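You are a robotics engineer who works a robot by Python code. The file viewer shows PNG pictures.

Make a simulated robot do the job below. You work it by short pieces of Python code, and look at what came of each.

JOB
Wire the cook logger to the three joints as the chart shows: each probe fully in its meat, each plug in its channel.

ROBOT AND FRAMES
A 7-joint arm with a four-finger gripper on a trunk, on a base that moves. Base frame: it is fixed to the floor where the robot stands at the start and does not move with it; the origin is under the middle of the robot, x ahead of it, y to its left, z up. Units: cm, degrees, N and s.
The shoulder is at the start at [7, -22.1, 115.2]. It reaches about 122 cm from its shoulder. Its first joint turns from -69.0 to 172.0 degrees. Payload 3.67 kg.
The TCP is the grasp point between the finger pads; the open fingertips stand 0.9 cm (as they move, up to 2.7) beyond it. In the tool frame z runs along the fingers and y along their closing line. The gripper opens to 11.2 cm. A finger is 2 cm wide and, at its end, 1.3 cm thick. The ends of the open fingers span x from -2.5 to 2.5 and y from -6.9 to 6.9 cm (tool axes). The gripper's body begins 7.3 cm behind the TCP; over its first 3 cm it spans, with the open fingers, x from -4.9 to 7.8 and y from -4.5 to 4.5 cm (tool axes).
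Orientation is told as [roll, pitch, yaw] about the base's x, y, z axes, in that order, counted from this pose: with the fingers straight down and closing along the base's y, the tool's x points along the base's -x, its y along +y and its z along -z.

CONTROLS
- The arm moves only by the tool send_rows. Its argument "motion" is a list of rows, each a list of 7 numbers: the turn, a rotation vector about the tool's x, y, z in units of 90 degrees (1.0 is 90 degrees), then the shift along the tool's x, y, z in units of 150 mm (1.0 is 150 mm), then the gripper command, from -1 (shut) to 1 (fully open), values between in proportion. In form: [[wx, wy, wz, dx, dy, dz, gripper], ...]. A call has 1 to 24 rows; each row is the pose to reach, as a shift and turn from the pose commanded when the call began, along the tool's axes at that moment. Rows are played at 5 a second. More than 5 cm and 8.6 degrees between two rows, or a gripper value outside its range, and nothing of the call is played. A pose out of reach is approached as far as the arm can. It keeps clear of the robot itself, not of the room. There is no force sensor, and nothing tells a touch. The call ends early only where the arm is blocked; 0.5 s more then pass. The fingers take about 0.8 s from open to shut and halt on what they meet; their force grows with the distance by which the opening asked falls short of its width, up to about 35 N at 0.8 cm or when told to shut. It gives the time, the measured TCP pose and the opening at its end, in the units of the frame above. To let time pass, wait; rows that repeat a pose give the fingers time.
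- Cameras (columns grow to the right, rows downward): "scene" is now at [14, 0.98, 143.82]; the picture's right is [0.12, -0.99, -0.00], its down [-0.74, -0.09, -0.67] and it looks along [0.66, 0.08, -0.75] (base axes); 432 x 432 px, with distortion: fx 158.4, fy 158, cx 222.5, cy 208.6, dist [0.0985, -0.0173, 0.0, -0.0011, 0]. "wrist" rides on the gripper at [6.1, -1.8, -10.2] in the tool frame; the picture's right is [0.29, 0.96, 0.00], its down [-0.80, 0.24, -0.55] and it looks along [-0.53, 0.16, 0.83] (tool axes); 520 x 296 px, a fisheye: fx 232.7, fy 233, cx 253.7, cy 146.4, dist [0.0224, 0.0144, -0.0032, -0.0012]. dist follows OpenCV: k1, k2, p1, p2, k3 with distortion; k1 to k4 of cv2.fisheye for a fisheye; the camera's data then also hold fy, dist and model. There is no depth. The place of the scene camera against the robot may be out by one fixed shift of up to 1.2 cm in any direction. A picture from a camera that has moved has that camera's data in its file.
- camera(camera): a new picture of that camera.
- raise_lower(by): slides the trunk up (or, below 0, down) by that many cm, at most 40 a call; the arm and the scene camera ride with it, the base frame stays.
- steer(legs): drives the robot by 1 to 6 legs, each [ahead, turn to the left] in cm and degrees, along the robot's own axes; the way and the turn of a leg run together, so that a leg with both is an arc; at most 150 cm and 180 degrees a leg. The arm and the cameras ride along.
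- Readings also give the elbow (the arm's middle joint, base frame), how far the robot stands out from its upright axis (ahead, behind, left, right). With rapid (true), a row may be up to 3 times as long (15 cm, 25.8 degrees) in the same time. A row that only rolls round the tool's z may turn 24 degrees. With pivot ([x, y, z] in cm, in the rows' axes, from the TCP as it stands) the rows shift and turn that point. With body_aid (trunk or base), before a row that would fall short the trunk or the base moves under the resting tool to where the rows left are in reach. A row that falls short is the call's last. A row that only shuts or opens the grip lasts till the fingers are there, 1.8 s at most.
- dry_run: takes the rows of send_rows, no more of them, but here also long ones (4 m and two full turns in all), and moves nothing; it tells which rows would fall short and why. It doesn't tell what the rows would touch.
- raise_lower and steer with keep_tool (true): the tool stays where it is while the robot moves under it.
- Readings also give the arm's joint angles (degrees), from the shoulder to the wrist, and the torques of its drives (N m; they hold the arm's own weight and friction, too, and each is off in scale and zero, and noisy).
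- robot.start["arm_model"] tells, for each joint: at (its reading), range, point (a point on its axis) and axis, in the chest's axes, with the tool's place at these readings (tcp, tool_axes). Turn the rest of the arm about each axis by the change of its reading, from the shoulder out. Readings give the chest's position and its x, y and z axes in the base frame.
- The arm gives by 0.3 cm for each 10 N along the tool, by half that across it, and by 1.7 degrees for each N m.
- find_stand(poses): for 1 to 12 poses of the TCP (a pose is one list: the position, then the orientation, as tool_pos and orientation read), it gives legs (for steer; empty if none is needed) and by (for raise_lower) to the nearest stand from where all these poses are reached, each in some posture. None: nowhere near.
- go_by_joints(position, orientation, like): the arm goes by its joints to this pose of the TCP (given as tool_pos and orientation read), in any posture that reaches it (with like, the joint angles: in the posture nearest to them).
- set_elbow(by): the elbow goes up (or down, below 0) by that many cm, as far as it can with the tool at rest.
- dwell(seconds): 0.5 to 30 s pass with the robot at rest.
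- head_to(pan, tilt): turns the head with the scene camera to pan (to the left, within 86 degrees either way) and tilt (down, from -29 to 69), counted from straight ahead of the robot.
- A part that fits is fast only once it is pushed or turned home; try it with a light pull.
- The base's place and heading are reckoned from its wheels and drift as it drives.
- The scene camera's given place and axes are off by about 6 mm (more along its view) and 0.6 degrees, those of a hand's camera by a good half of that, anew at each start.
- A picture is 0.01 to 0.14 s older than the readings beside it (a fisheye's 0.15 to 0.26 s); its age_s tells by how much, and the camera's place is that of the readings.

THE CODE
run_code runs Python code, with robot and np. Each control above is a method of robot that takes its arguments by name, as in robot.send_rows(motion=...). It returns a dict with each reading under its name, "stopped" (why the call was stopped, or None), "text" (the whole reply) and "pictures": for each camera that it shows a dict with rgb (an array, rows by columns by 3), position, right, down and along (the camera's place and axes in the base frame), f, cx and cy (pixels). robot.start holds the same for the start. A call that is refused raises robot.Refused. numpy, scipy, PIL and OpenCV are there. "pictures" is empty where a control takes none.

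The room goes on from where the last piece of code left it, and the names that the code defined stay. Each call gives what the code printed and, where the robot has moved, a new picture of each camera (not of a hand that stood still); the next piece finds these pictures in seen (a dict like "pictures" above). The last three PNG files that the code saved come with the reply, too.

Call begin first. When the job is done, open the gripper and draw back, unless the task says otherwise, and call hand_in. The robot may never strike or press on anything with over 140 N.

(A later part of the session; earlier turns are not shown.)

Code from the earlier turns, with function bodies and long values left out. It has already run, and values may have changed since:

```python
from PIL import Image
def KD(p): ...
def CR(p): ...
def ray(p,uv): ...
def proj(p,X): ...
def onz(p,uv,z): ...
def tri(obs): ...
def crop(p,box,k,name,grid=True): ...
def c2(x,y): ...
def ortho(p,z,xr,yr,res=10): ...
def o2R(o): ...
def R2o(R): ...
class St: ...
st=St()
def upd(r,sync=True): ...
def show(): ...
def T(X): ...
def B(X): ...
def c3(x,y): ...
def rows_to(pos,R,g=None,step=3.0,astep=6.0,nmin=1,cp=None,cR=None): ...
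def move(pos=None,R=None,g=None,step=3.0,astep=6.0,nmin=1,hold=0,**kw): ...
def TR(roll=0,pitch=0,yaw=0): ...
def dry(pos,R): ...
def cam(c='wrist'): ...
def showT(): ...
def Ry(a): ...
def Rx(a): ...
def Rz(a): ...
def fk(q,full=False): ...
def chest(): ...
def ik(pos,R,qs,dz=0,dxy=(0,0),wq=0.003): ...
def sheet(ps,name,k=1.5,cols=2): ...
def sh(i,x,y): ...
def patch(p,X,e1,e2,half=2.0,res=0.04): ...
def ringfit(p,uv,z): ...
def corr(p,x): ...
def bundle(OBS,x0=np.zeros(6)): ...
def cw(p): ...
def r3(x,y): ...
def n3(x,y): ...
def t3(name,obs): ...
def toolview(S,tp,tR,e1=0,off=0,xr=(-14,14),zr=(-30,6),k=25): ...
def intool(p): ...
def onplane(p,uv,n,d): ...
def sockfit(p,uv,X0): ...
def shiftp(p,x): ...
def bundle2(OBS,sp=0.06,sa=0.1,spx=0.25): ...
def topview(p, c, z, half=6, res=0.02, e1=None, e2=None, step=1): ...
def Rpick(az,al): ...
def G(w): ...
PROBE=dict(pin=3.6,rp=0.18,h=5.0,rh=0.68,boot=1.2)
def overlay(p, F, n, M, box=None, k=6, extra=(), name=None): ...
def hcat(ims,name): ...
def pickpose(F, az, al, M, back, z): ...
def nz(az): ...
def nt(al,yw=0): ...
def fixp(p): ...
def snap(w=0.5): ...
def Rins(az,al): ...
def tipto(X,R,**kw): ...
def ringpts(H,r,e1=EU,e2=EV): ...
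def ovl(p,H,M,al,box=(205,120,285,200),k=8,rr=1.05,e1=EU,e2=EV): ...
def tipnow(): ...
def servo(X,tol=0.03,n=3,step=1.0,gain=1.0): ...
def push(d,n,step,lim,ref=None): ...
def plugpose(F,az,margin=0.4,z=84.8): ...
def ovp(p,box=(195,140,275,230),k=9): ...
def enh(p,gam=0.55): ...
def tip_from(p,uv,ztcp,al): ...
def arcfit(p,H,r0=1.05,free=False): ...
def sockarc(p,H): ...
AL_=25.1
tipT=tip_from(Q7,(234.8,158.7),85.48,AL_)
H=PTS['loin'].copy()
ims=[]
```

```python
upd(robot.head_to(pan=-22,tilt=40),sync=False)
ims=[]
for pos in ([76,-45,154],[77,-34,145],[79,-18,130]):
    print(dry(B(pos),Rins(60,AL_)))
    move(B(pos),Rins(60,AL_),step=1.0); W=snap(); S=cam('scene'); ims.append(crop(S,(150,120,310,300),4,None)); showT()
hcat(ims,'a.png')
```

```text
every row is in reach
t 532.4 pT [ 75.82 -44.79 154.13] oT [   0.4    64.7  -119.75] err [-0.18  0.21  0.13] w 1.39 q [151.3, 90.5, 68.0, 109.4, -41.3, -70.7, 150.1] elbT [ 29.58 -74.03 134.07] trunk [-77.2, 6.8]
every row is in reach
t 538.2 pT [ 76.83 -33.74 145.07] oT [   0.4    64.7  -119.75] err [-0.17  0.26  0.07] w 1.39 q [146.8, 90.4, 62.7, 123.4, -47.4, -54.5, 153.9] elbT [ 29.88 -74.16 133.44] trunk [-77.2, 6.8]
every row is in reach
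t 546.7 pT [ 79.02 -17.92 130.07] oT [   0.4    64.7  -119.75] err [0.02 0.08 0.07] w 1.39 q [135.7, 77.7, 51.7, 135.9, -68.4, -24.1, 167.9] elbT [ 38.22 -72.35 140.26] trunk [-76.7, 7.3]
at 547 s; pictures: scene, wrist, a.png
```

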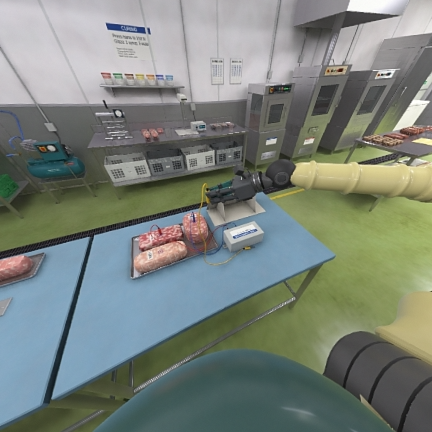

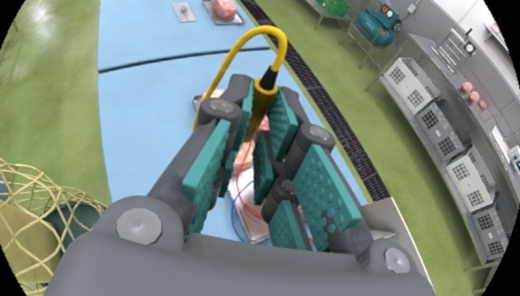

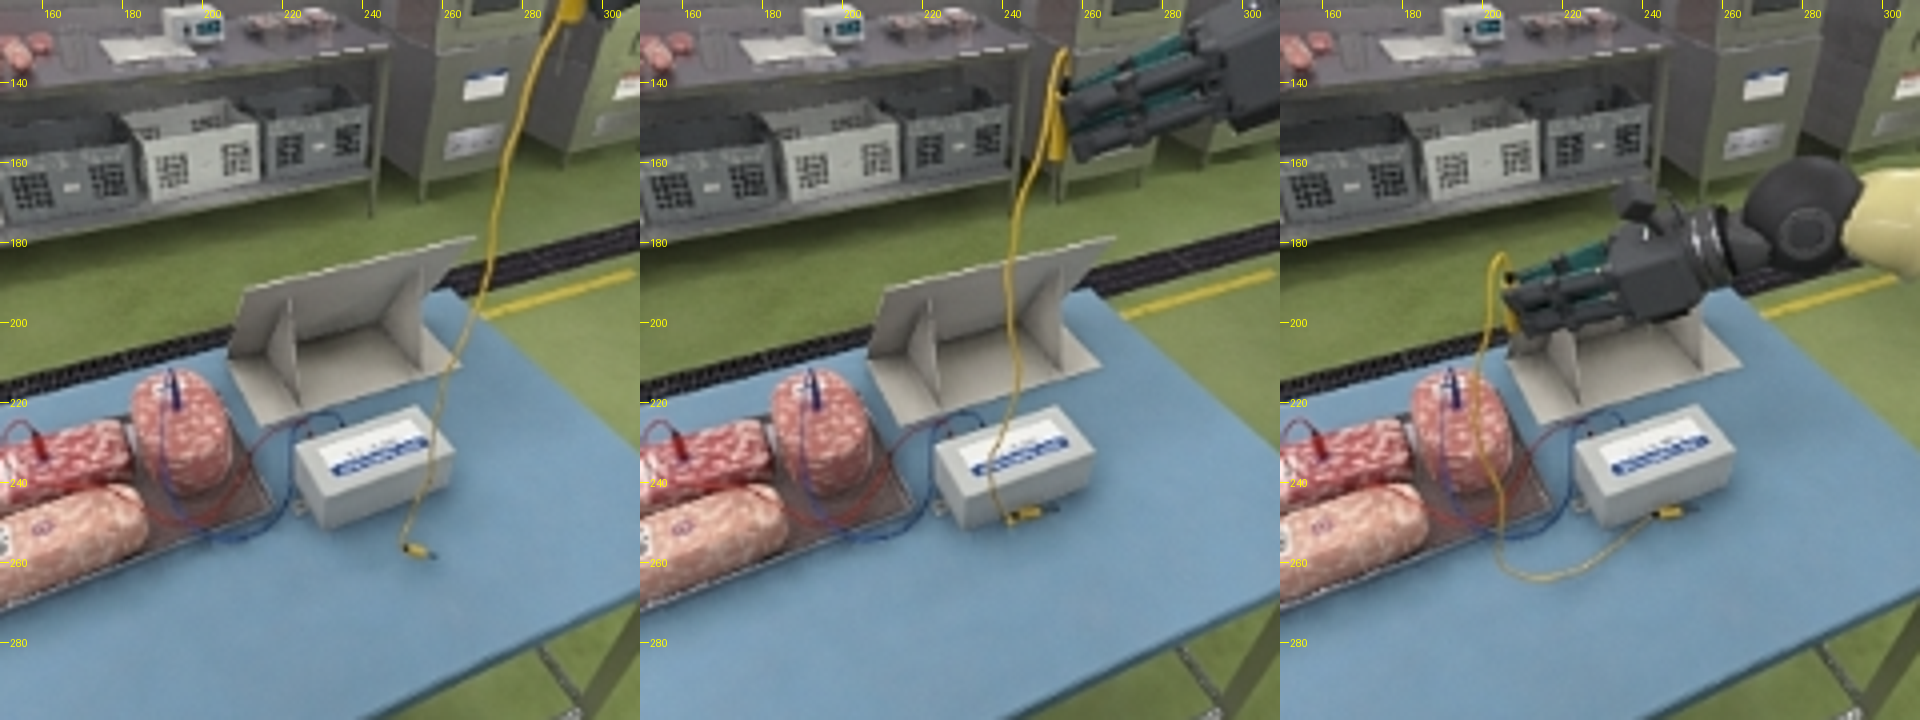

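```python
print(T(onz(S,(247,247.3),82.66)),T(onz(S,(254,246.3),82.66)))
for az in (40,50,60):
    print(az,dry(B([88,4,110]),Rins(az,AL_)))
    R=Rins(az,AL_); print(*ik(H-R@tipT,R,np.array([110,45,55,120,-30,25,130.])))
```

```text
[ 82.85 -39.18  82.66] [ 81.95 -43.44  82.66]
40 every row is in reach
[ 99.87  26.23  45.65 117.33 -13.79  45.34 121.44] 0.0010917857872651299 [ 74.55 -42.62 137.59] [ 77.04  -5.87 106.59]
50 every row is in reach
[ 99.81  29.33  45.83 114.86 -24.03  32.94 123.97] 0.0006115378262884121 [ 73.39 -45.16 137.35] [ 79.86  -8.7  106.59]
60 every row is in reach
[ 96.62  33.54  50.47 111.32 -36.08  18.99 126.91] 0.0004791570317097837 [ 71.89 -48.36 134.79] [ 83.12 -10.99 106.59]
at 547 s; pictures: scene, wrist
```

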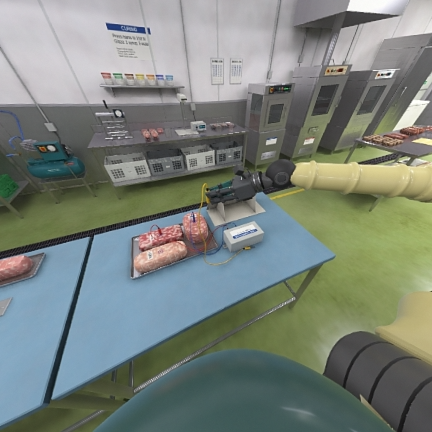

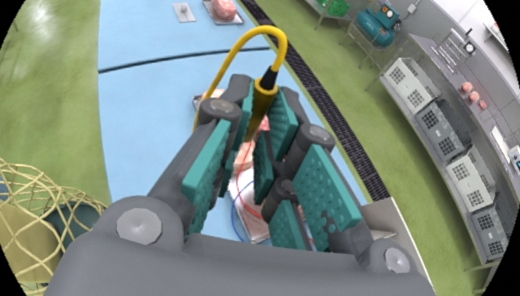

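```python
ims=[]
for pos in ([84,4,122],[90,7,108]):
    move(B(pos),Rins(48,AL_),step=1.2); W=snap(); S=cam('scene'); ims.append(crop(S,(110,180,290,320),5,None)); showT()
hcat(ims,'a.png')
print(dry(H+[0,0,-3.85]-Rins(48,AL_)@tipT,Rins(48,AL_)))
```

```text
t 552.2 pT [ 84.03   4.07 122.14] oT [  -0.2    64.8  -132.45] err [0.03 0.07 0.14] w 1.39 q [141.8, 21.7, 30.7, 135.2, -17.6, 34.2, 149.2] elbT [ 60.   -39.47 168.52] trunk [-76.7, 7.3]
t 555.7 pT [ 89.95   7.26 108.15] oT [  -0.2    64.8  -132.45] err [-0.05  0.26  0.15] w 1.39 q [123.0, 16.4, 30.8, 123.8, -24.0, 41.0, 147.9] elbT [ 70.99 -35.   157.1 ] trunk [-76.7, 7.3]
every row is in reach
at 556 s; pictures: scene, wrist, a.png
```

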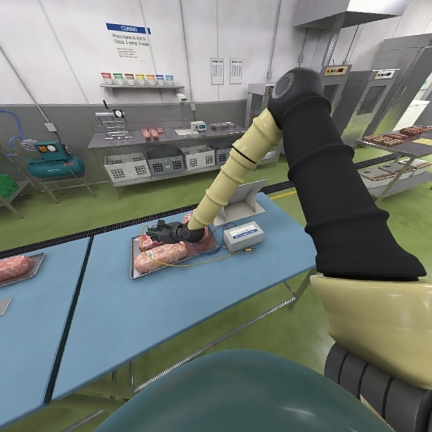

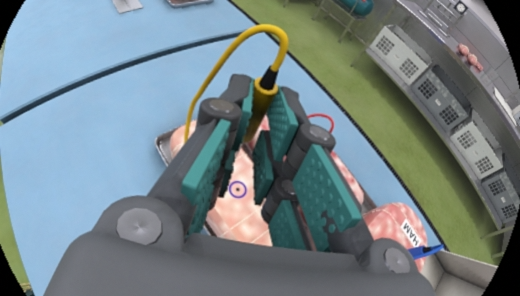

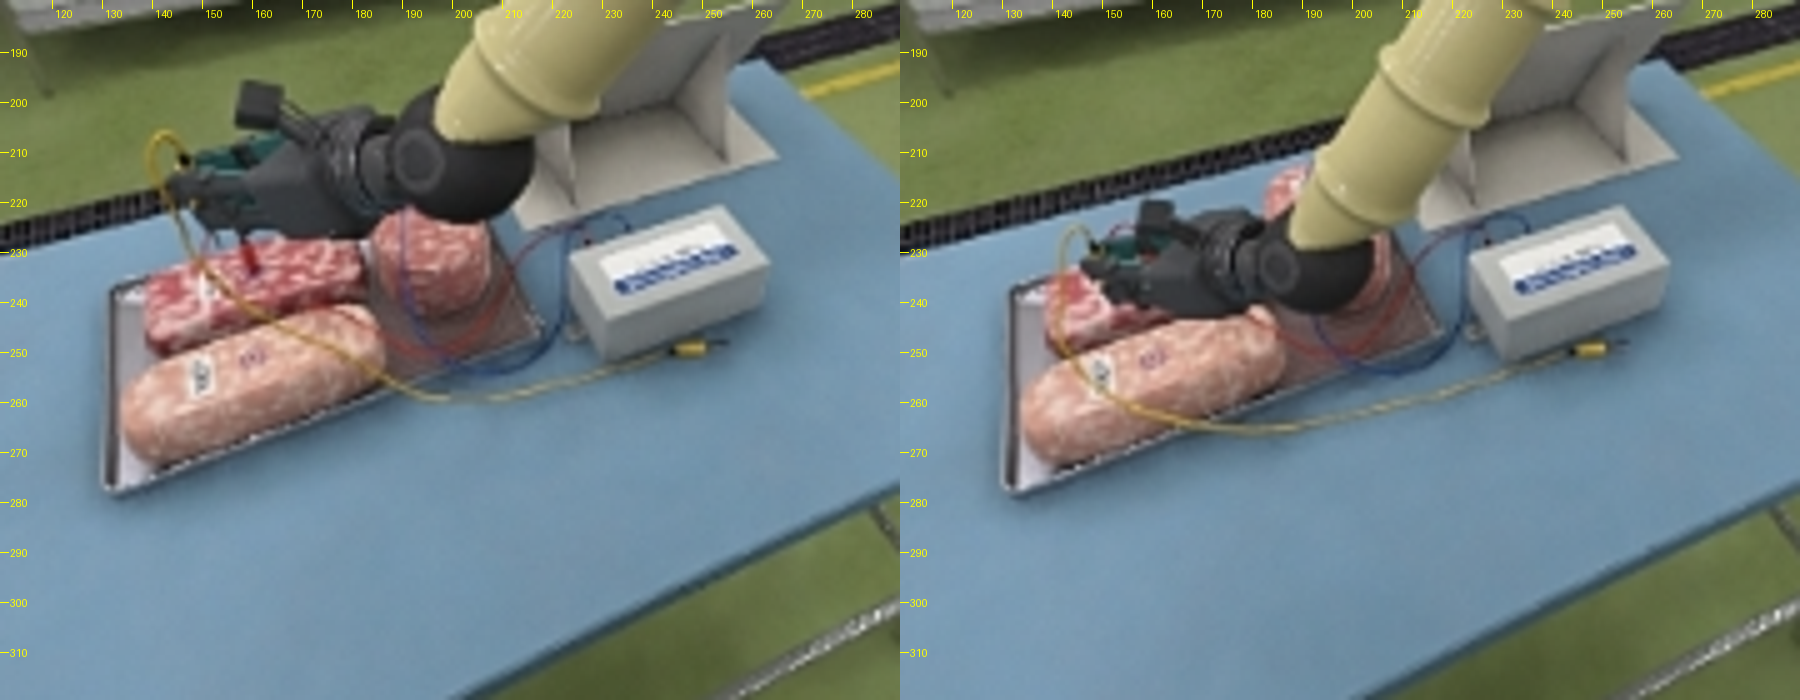

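```python
Ri=Rins(48,AL_)
tipto(H+[0,0,5],Ri,step=1.2); A1=snap()
tipto(H+[0,0,2],Ri,step=1.2); A2=snap(); showT()
Hn,x=arcfit(A2,H); print(T(Hn),x,'tip-H',T(tipnow()-Hn))
hcat([ovl(A2,Hn,PROBE,AL_,(205,70,285,180),7),ovl(A2,Hn,PROBE,AL_,(215,135,260,180),14),crop(A2,(215,135,260,180),14,None)],'a.png')
```

```text
t 559.5 pT [92.6   6.83 99.31] oT [  -0.2    64.8  -132.45] err [-0.08  0.09  0.11] w 1.39 q [112.6, 16.0, 30.4, 116.5, -29.5, 42.5, 147.6] elbT [ 74.54 -34.93 148.41] trunk [-76.7, 7.3]
[94.55  8.85 89.81] [ -0.05   0.05 -56.51 103.45   0.21   1.05] tip-H [-0.04  0.03  2.1 ]
at 559 s; pictures: scene, wrist, a.png
```

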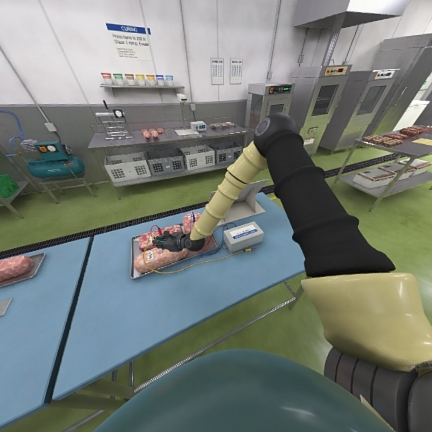

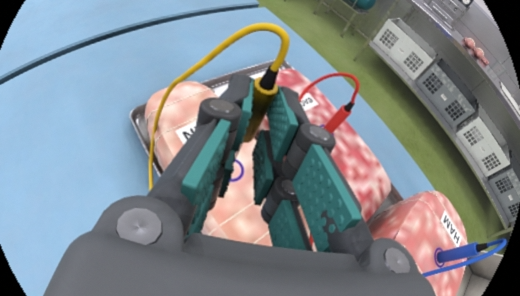

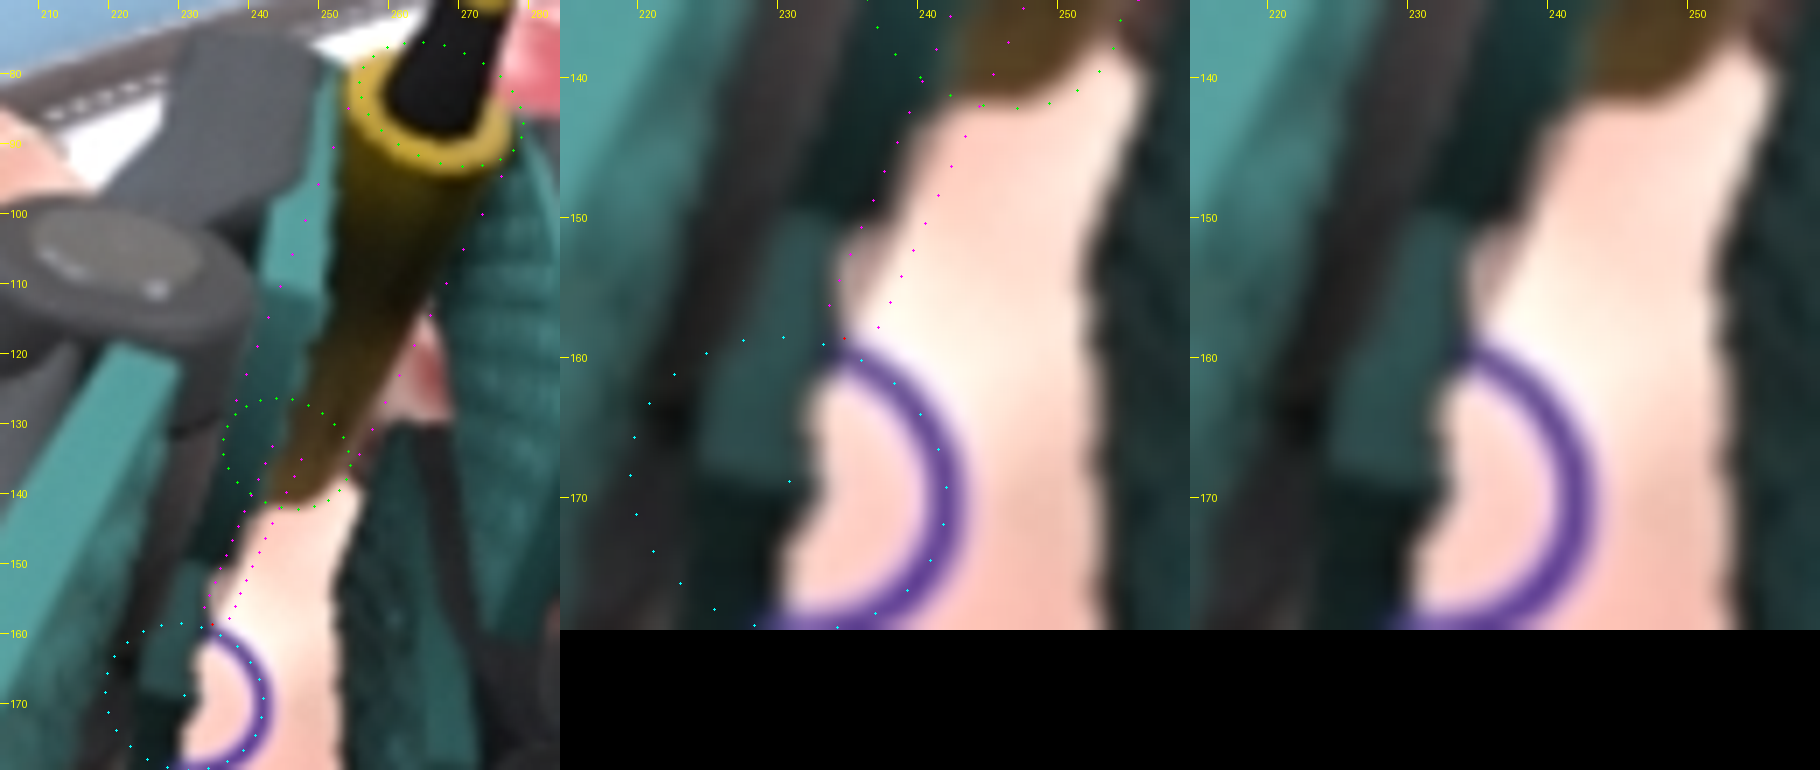

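```python
H=Hn
move(st.cp+[0.0,0,-1.55]+B([0.04,-0.03,0]),step=0.8,hold=1); A3y=snap()
Hn,x=arcfit(A3y,H); e=Hn-tipnow(); print(T(Hn),'tip-H',T(-e)); H=Hn
e[2]=0
if np.linalg.norm(e)>0.06: move(st.cp+e*0.8,hold=1)
e0=0.5*(B([-0.08,0.09,0.11])+(st.p-st.cp))
ok=push([0,0,-1],7,0.18,0.27)
A4y=snap(); Hn,x=arcfit(A4y,H); print(T(Hn),'tip-H',T(tipnow()-Hn))
hcat([ovl(A3y,H,PROBE,AL_,(215,135,260,180),14),ovl(A4y,Hn,PROBE,AL_,(215,135,260,180),14),crop(A4y,(205,70,285,180),6,None)],'a.png')
```

```text
[94.78  8.88 89.81] tip-H [-0.01 -0.01  0.56]
depth -0.40 lag 0.02 tip-H [-0.13 -0.03  0.4 ] e [-0.02 -0.01  0.02] [  -0.2    64.8  -132.45] 1.39 [64.52, -1.86, 8.45, 0.96, -0.62, 1.49]
depth -0.29 lag 0.09 tip-H [-0.16 -0.02  0.29] e [-0.06  0.01  0.09] [  -0.1    64.8  -132.45] 1.39 [64.15, -2.0, 8.29, 1.06, -0.71, 1.44]
depth -0.00 lag -0.02 tip-H [-0.06 -0.1   0.  ] e [ 0.04 -0.07 -0.02] [   0.1    64.8  -132.25] 1.39 [63.9, -2.95, 8.5, 2.31, -0.81, 1.13]
depth 0.20 lag -0.04 tip-H [-0.12 -0.15 -0.2 ] e [-0.   -0.11 -0.04] [   0.     64.7  -132.25] 1.39 [65.02, -2.52, 8.99, 1.62, -0.88, 1.37]
depth 0.22 lag 0.12 tip-H [-0.17 -0.08 -0.22] e [-0.07 -0.05  0.12] [   0.1    64.8  -132.15] 1.39 [63.13, -2.57, 8.87, 2.0, -0.94, 1.17]
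depth 0.48 lag 0.03 tip-H [-0.16 -0.06 -0.48] e [-0.04 -0.06  0.03] [  -0.3    64.9  -132.35] 1.39 [64.75, -1.9, 8.44, 1.23, -0.71, 1.44]
depth 0.68 lag 0.02 tip-H [-0.26 -0.09 -0.68] e [-0.16 -0.04  0.02] [   0.2    64.7  -132.15] 1.39 [63.81, -3.23, 8.85, 2.14, -1.02, 1.1]
[94.52  8.88 89.81] tip-H [ 0.02 -0.09 -0.69]
at 565 s; pictures: scene, wrist, a.png
```

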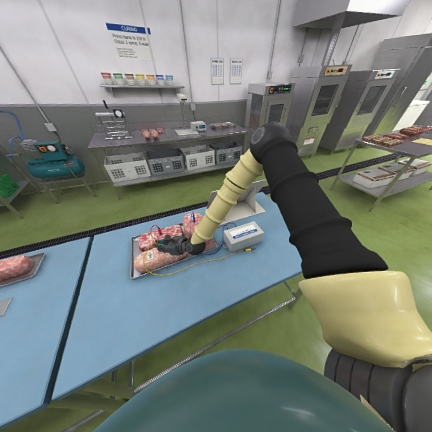

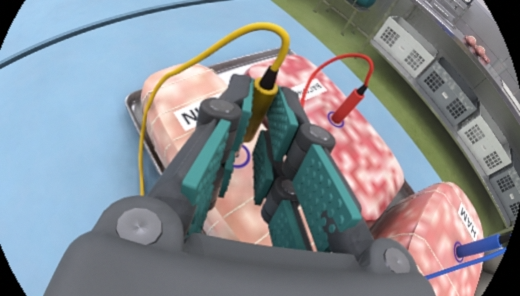

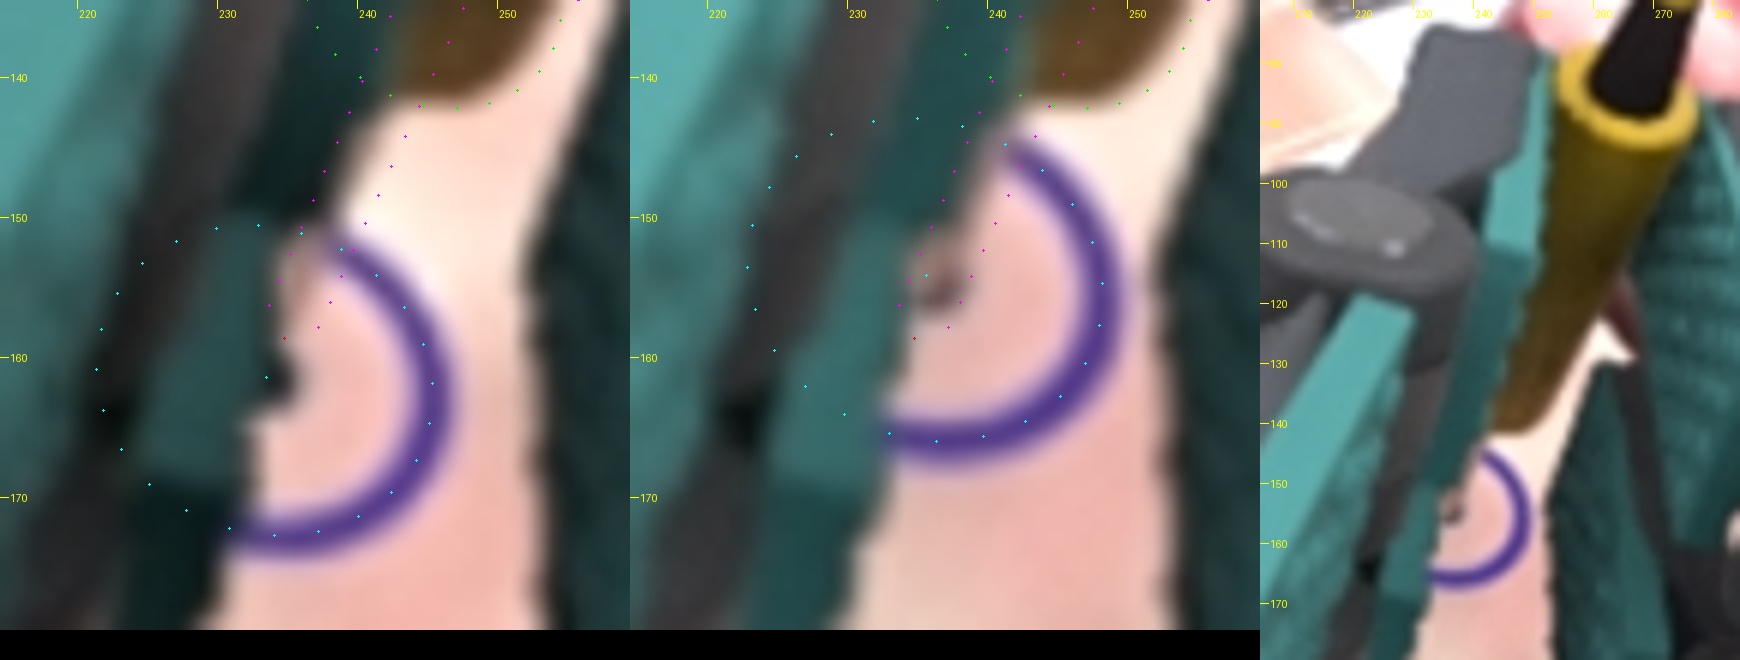

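```python
H=Hn
ok=push([0,0,-1],9,0.31,0.42)
if ok: ok=push([0,0,-1],10,0.17,0.62)
A6=snap(); hcat([ovl(A6,H,PROBE,AL_,(205,70,285,180),7),crop(A6,(205,70,285,180),7,None)],'a.png')
```

```text
depth 0.94 lag 0.06 tip-H [ 0.15 -0.05 -0.94] e [ 0.   -0.05  0.06] [  -0.3    64.9  -132.55] 1.39 [65.15, -2.01, 8.69, 1.36, -0.79, 1.41]
depth 1.21 lag 0.11 tip-H [ 0.1  -0.02 -1.21] e [-0.03 -0.01  0.11] [  -0.4    64.8  -132.45] 1.39 [62.36, -2.24, 7.78, 2.15, -0.3, 1.06]
depth 1.61 lag 0.01 tip-H [ 0.08 -0.07 -1.61] e [-0.07 -0.08  0.01] [  -0.5    65.   -132.65] 1.39 [64.12, -2.51, 7.3, 1.88, -0.23, 1.13]
depth 1.92 lag 0.01 tip-H [ 0.17 -0.03 -1.92] e [ 0.01 -0.02  0.01] [  -0.1    64.9  -132.35] 1.39 [62.71, -2.65, 7.53, 2.89, -0.41, 0.54]
depth 2.06 lag 0.16 tip-H [ 0.14 -0.02 -2.06] e [-0.04 -0.06  0.16] [  -0.2    65.3  -132.25] 1.39 [60.0, -2.27, 6.64, 2.06, 0.0, 0.24]
depth 2.32 lag 0.22 tip-H [ 0.1  -0.06 -2.32] e [-0.07 -0.07  0.22] [  -0.2    65.1  -132.35] 1.39 [60.98, -2.9, 6.76, 2.11, 0.08, 0.34]
depth 2.66 lag 0.19 tip-H [ 0.22 -0.08 -2.66] e [ 0.04 -0.09  0.19] [  -0.1    65.1  -132.35] 1.39 [60.75, -2.94, 6.62, 2.21, -0.1, 0.26]
depth 3.09 lag 0.07 tip-H [ 0.2  -0.03 -3.09] e [ 0.02 -0.05  0.07] [  -0.2    65.2  -132.35] 1.39 [61.11, -3.3, 6.4, 2.45, 0.17, 0.14]
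depth 3.39 lag 0.08 tip-H [ 0.19 -0.05 -3.39] e [ 0.02 -0.06  0.08] [  -0.1    65.1  -132.25] 1.39 [61.02, -3.75, 6.76, 2.55, 0.04, 0.11]
depth 3.51 lag 0.13 tip-H [ 0.2  -0.09 -3.51] e [ 0.01 -0.1   0.13] [   0.     65.2  -132.35] 1.39 [60.78, -3.77, 6.98, 2.61, -0.02, 0.04]
depth 3.48 lag 0.33 tip-H [ 0.18 -0.06 -3.48] e [ 0.01 -0.07  0.33] [  -0.1    65.1  -132.25] 1.39 [60.53, -3.28, 7.04, 2.78, -0.13, 0.07]
depth 3.66 lag 0.31 tip-H [ 0.24 -0.08 -3.66] e [ 0.03 -0.11  0.31] [   0.1    65.4  -132.15] 1.39 [58.3, -3.39, 6.54, 2.57, 0.02, -0.21]
depth 3.67 lag 0.47 tip-H [ 0.22 -0.07 -3.67] e [ 0.02 -0.1   0.47] [   0.     65.4  -132.15] 1.39 [55.52, -3.35, 5.56, 3.45, 0.33, -0.85]
depth 3.68 lag 0.61 tip-H [ 0.27 -0.04 -3.68] e [ 0.02 -0.1   0.61] [   0.2    65.8  -132.15] 1.39 [50.35, -3.69, 3.89, 3.92, 1.03, -1.92]
depth 3.68 lag 0.77 tip-H [ 0.28 -0.02 -3.68] e [ 0.01 -0.1   0.77] [   0.2    66.   -132.15] 1.39 [47.93, -4.15, 2.77, 4.64, 1.37, -2.65]
at 574 s; pictures: scene, wrist, a.png
```

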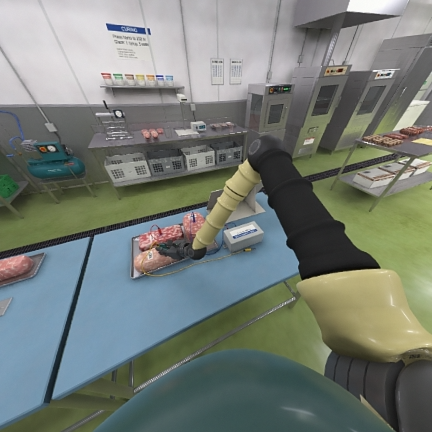

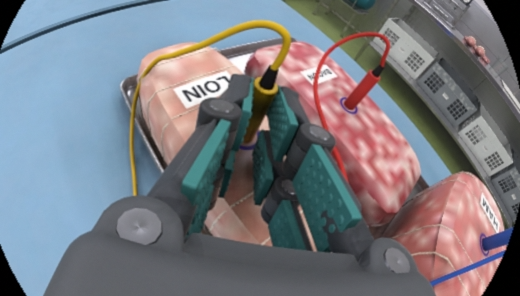

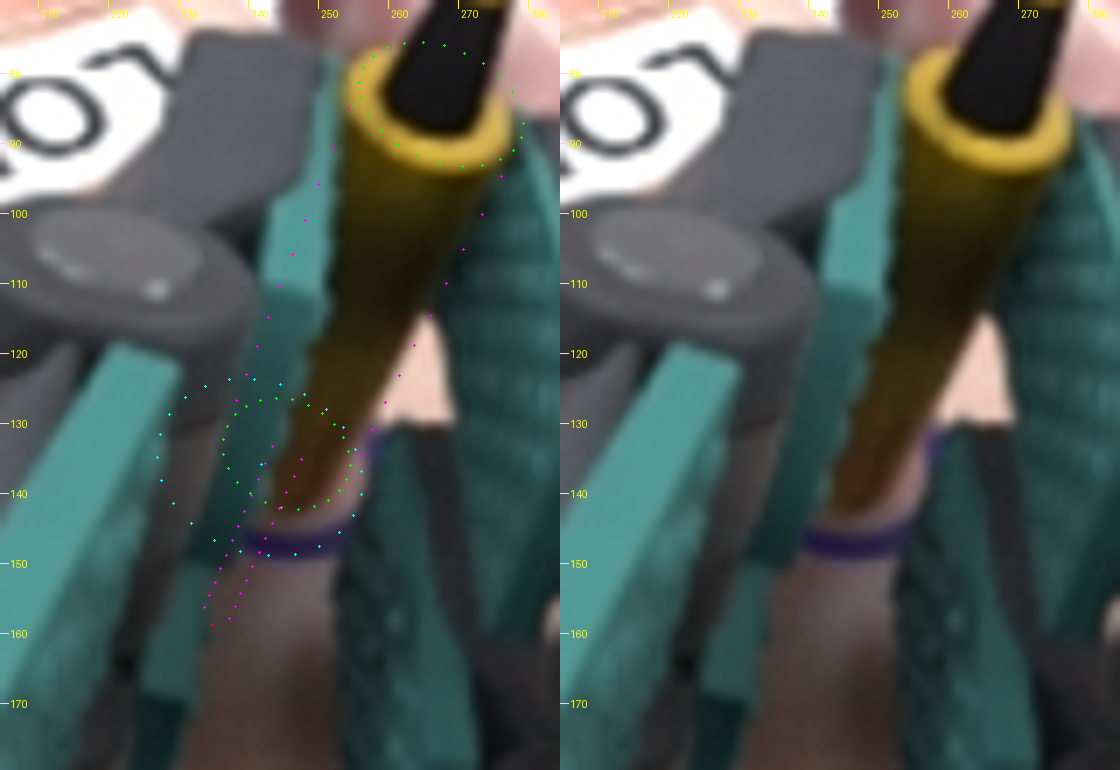

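```python
HY=H.copy()
move(st.cp+[0,0,0.62],hold=1)
move(g=G(3.2),hold=3); A7=snap()
move(st.cp+np.array([0,0,0.3])-st.cR[:,2]*5,step=1.5); A8=snap()
move(st.cp+B([0,0,0.5])-st.cR[:,2]*2,g=G(5),step=1.5,hold=2); A9=snap(); showT()
Hq=H+B([0.12,0,0])
hcat([overlay(cw(A7),Hq,[0,0,-1],PROBE,box=(220,60,300,160),k=8,extra=[ringpts(Hq,1.05)]),overlay(cw(A8),Hq,[0,0,-1],PROBE,box=(220,35,300,135),k=8,extra=[ringpts(Hq,1.05)]),crop(A9,(220,25,300,125),8,None)],'a.png')
```

```text
t 579.0 pT [88.42  2.13 96.98] oT [   0.2    64.9  -131.95] err [-0.05  0.13  0.01] w 4.95 q [111.8, 20.2, 26.9, 121.9, -33.8, 46.9, 145.9] elbT [ 74.23 -38.59 147.15] trunk [-76.7, 7.3]
at 579 s; pictures: scene, wrist, a.png
```

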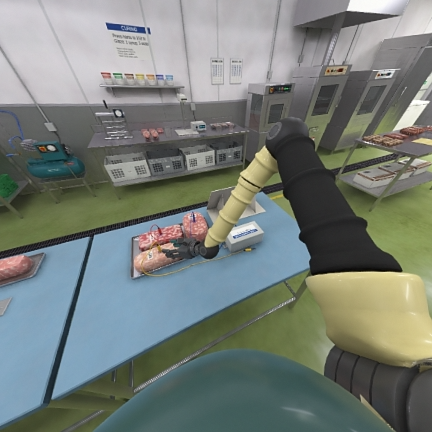

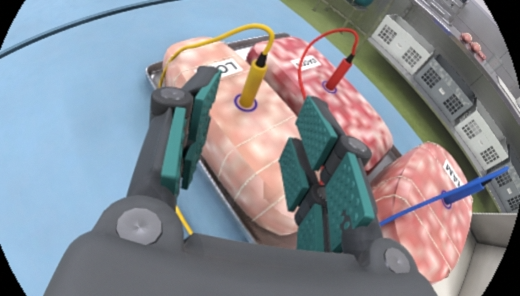

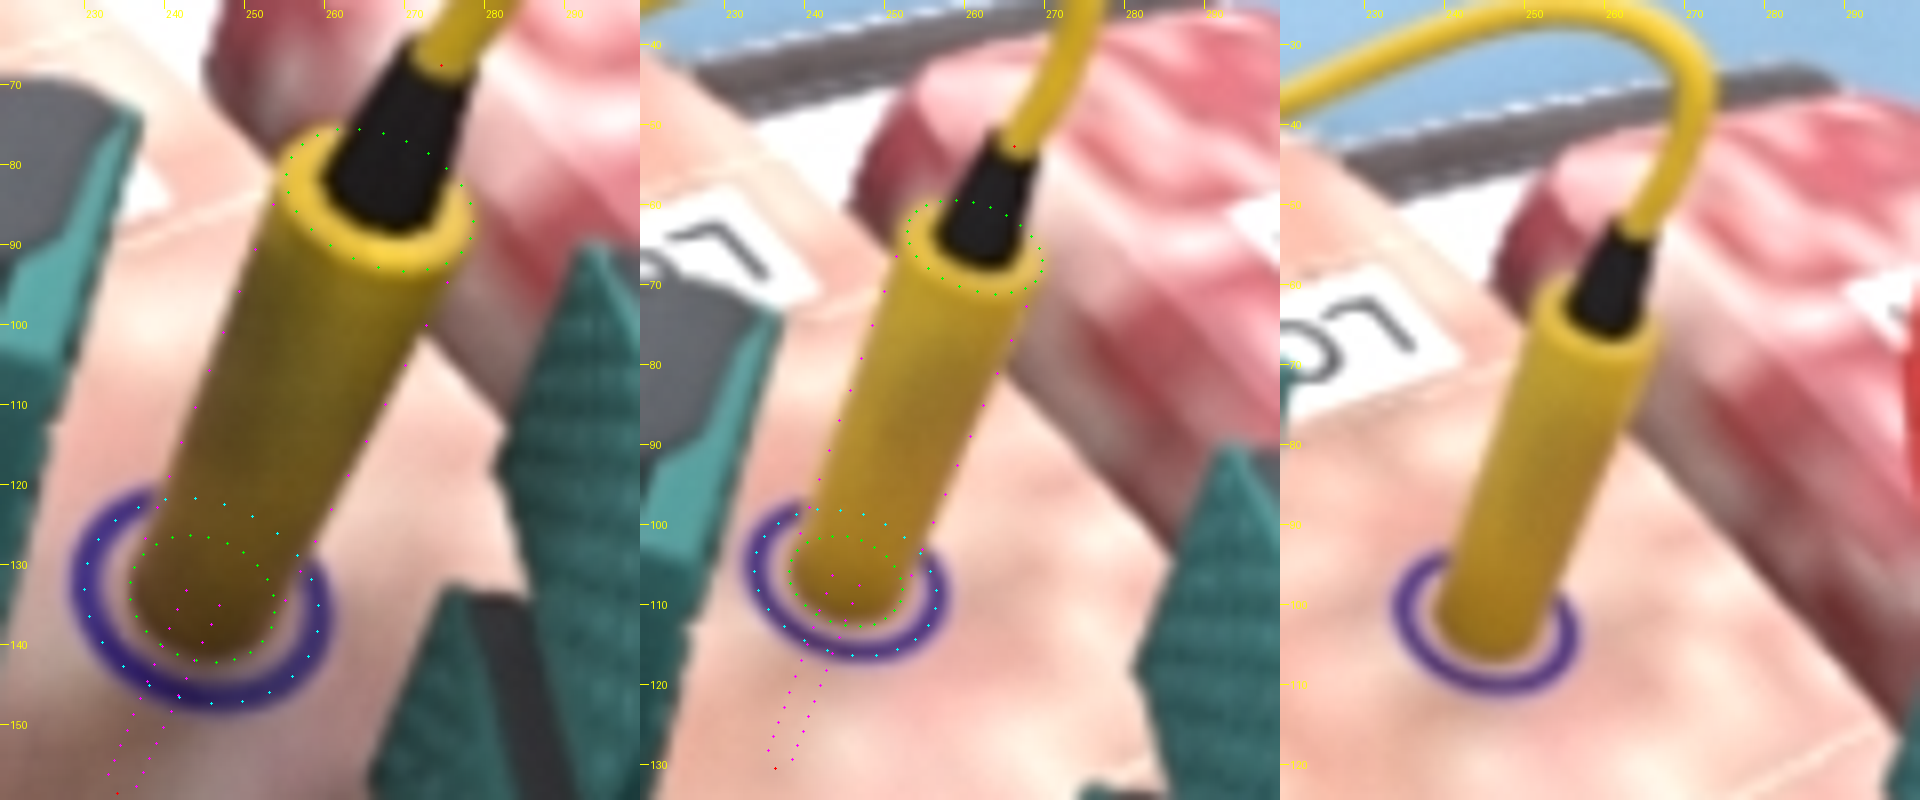

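```python
move(st.cp+B([-3,-3,14]),g=G(4)); move(B([84,-15,118]))
qs,e,el,wr=ik(B([78,-35,112]),TR(0,0,-100),np.array([130,55,35,120,98,65,-35.])); print(qs,e,el)
r=upd(robot.go_by_joints(position=list(B([78,-35,112])),orientation=list(R2o(TR(0,0,-100))),like=list(qs))); showT()
move(B([78,-37,97]),TR(0,0,-100),g=G(6)); P1=snap(); showT()
Image.fromarray(topview(P1,(81,-39),82.66,8,.02)).save('b.png')
S=cam('scene'); crop(S,(110,180,290,320),8,'a.png')
```

```text
[139.17  63.21  34.51 125.16 101.51  71.11 -30.13] 0.0003100185037440225 [ 45.84 -67.61 149.  ]
t 587.3 pT [ 78.03 -34.96 111.93] oT [   0.1     0.2  -100.05] err [0. 0. 0.] w 3.95 q [139.6, 62.9, 33.6, 125.2, 101.7, 70.3, -30.3] elbT [ 45.76 -67.53 149.56] trunk [-76.7, 7.3]
t 589.5 pT [ 77.92 -37.02  97.1 ] oT [  -0.3    -0.3  -100.05] err [-0.08 -0.02  0.1 ] w 5.95 q [126.1, 61.1, 29.0, 122.4, 89.9, 57.8, -27.7] elbT [ 50.68 -66.85 145.47] trunk [-76.7, 7.3]
at 590 s; pictures: scene, wrist, b.png, a.png
```

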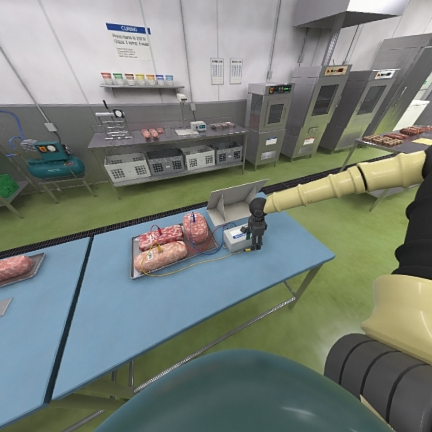

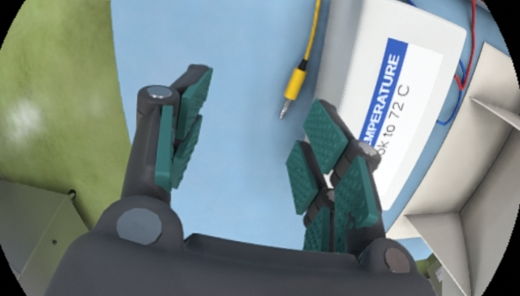

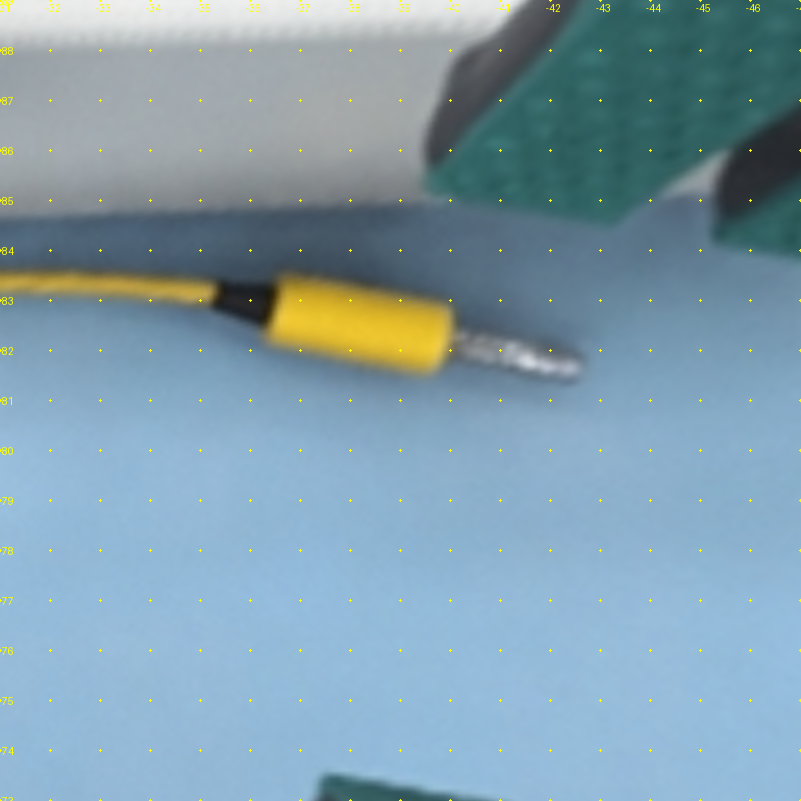

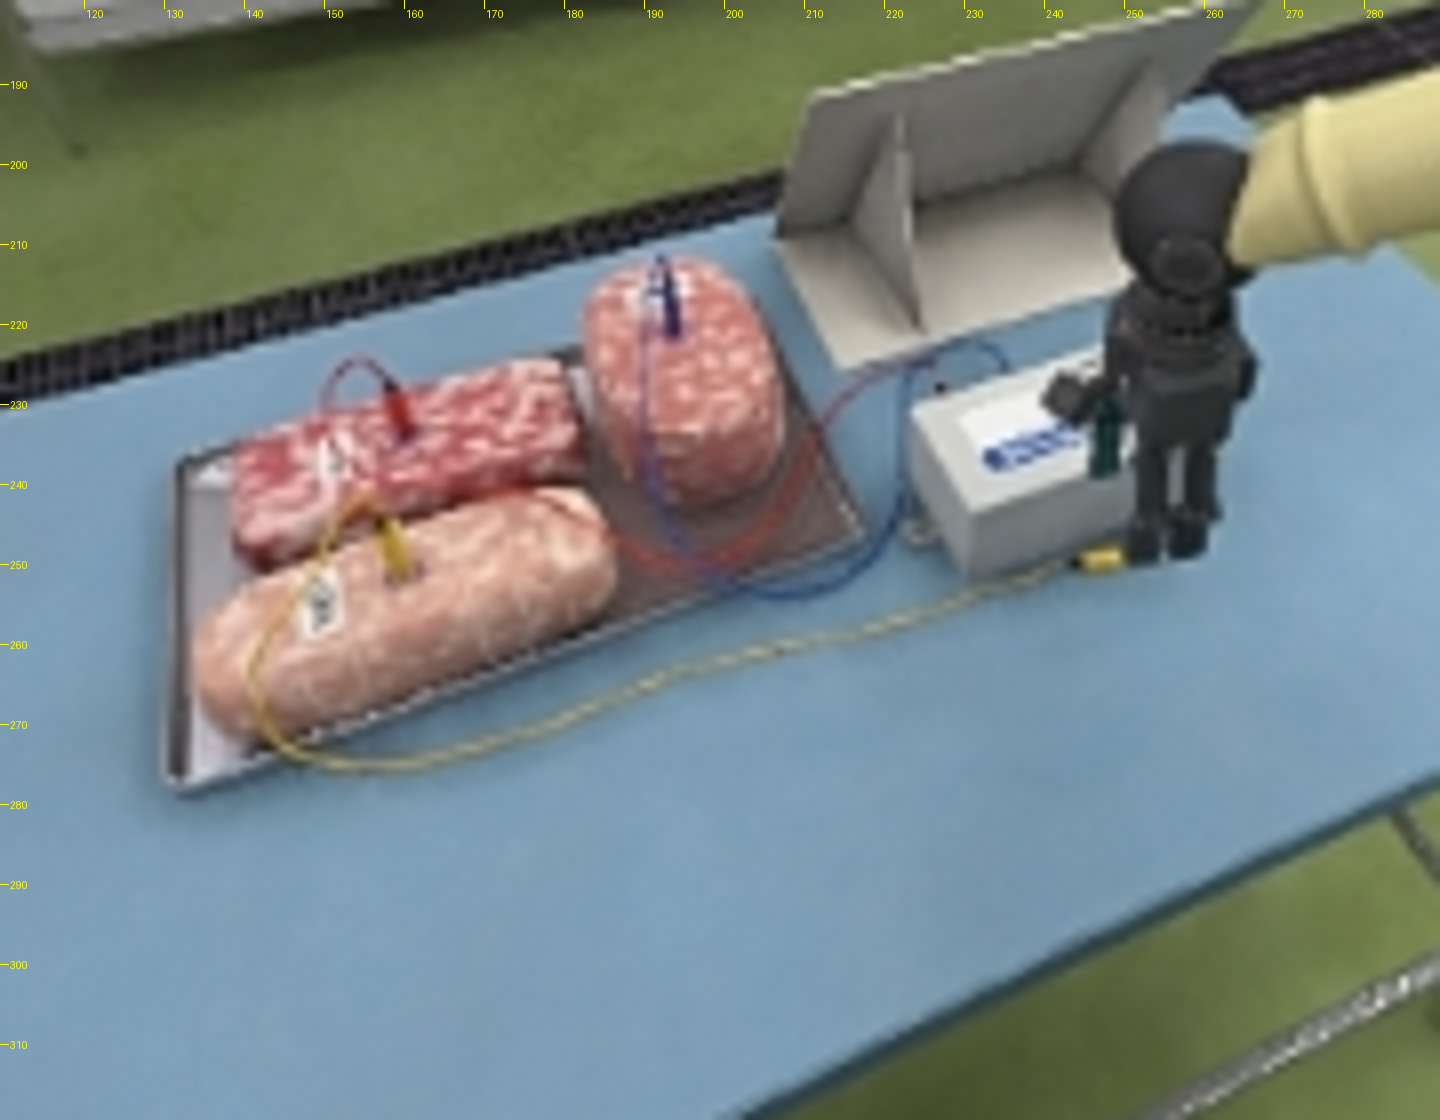

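```python
move(B([81,-21,94]),TR(0,0,-90),g=G(6)); P1=snap(); showT()
Image.fromarray(topview(P1,(83,-23),82.25,9,.02)).save('b.png')
```

```text
t 591.7 pT [ 80.83 -20.96  94.09] oT [ -0.4    0.1  -90.05] err [-0.17  0.04  0.09] w 5.95 q [115.0, 41.8, 38.1, 120.4, 90.3, 51.4, -20.1] elbT [ 64.86 -54.75 146.23] trunk [-76.7, 7.3]
at 592 s; pictures: scene, wrist, b.png
```

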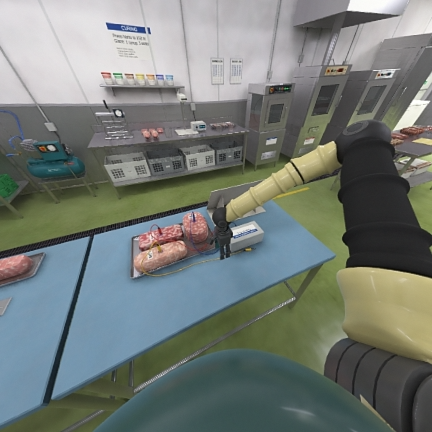

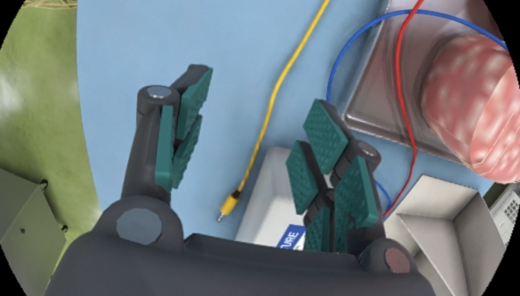

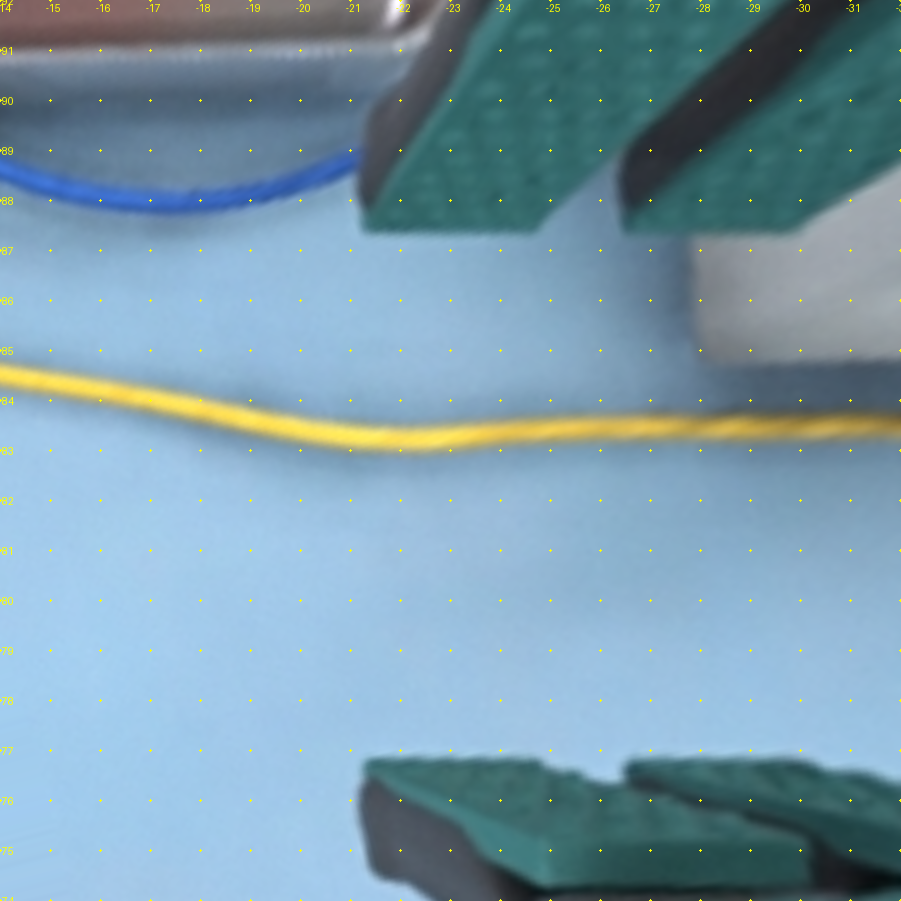

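```python
Pc=B([83.42,-23.6,84.62])
move(Pc+[0,0,3],g=G(2.2),step=1.5); C1=snap(); move(Pc,step=0.8,hold=1); showT()
move(g=G(0.8),hold=2); C2=snap(); showT()
move(Pc+B([-6.5,1.0,0]),TR(0,0,-94),step=0.6); C3=snap(1.0); showT()
sheet([C1,C2,C3],'a.png')
```

```text
t 594.7 pT [ 83.28 -23.73  84.7 ] oT [  0.     0.   -89.95] err [-0.14 -0.13  0.08] w 2.16 q [106.2, 40.4, 36.5, 112.7, 85.1, 46.0, -21.6] elbT [ 67.2  -53.94 140.47] trunk [-76.7, 7.3]
t 596.1 pT [ 83.29 -23.77  84.67] oT [  0.     0.   -89.95] err [-0.13 -0.17  0.05] w 0.71 q [106.2, 40.5, 36.4, 112.7, 85.1, 45.9, -21.7] elbT [ 67.26 -54.11 140.35] trunk [-76.7, 7.3]
t 600.1 pT [ 76.85 -22.69  84.73] oT [ -0.2    0.   -93.55] err [-0.07 -0.09  0.11] w 0.71 q [107.0, 41.9, 34.5, 120.9, 77.2, 46.1, -8.5] elbT [ 66.26 -55.29 140.39] trunk [-76.7, 7.3]
at 600 s; pictures: scene, wrist, a.png
```

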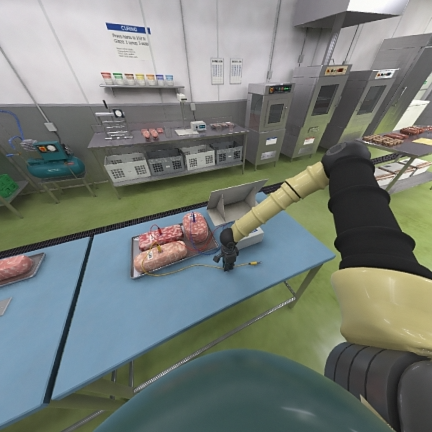

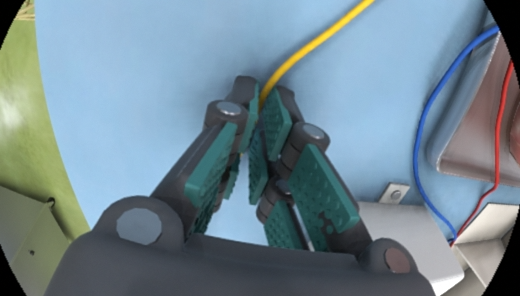

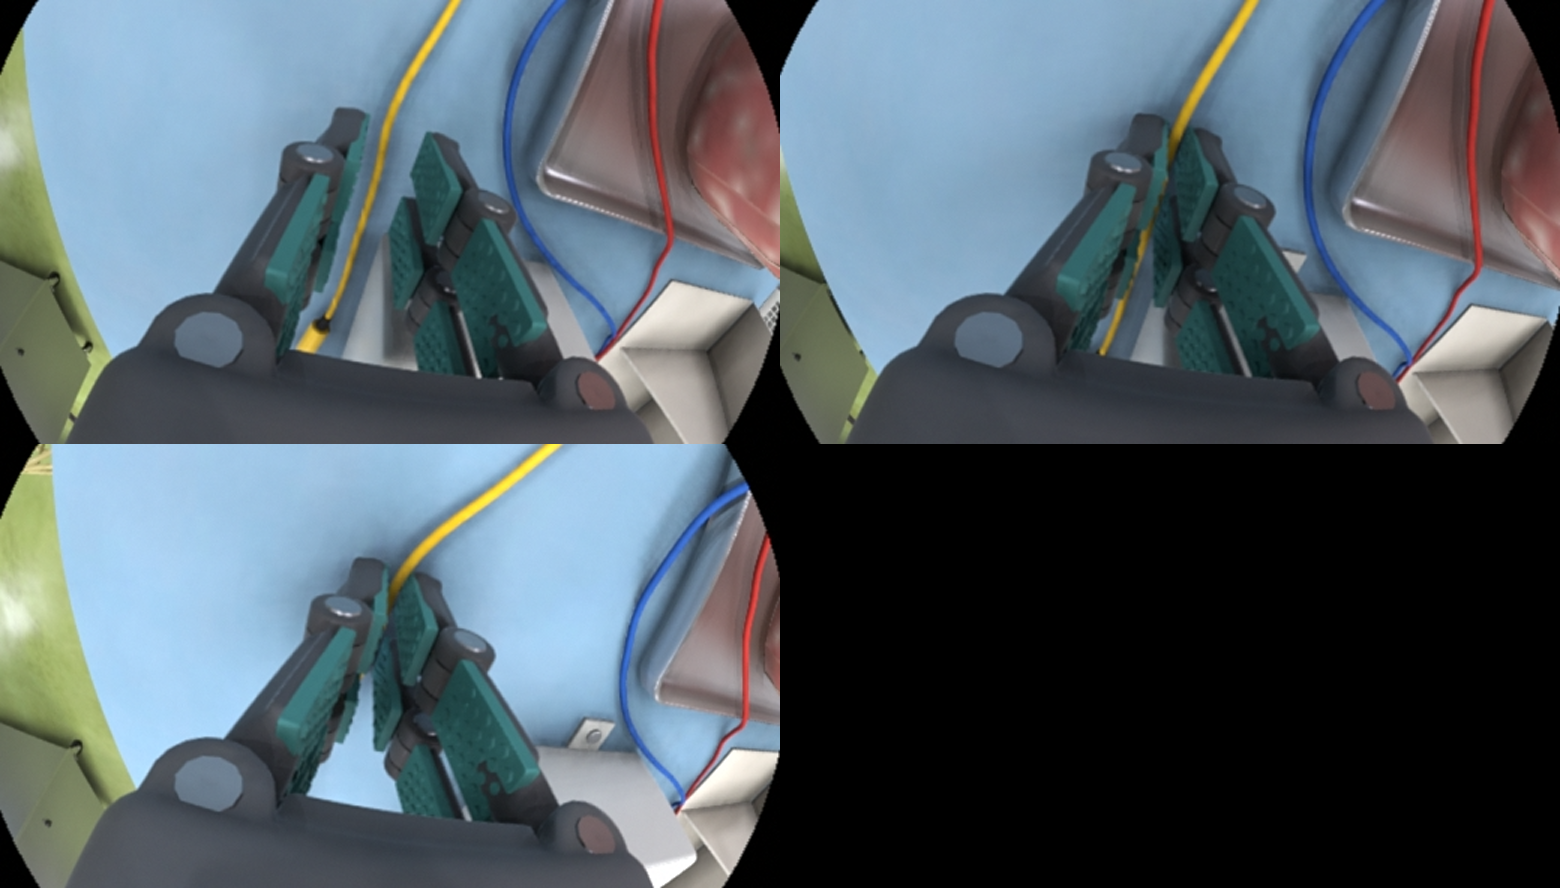

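```python
move(g=G(1.4),hold=2); move(g=G(2.5),hold=2)
move(st.cp+[0,0,9],step=1.5)
S=cam('scene'); crop(S,(110,180,290,320),6,'a.png')
move(B([73,-35,93]),TR(0,0,-105),g=G(6)); P1=snap(); showT()
Image.fromarray(topview(P1,(73,-37),82.66,7,.0175)).save('b.png')
```

```text
t 606.2 pT [ 73.12 -35.22  93.1 ] oT [  -0.4    -0.2  -104.65] err [ 0.12 -0.22  0.1 ] w 6.04 q [123.4, 61.2, 26.4, 127.8, 81.9, 54.6, -15.0] elbT [ 50.88 -66.82 143.65] trunk [-76.7, 7.3]
at 606 s; pictures: scene, wrist, a.png, b.png
```

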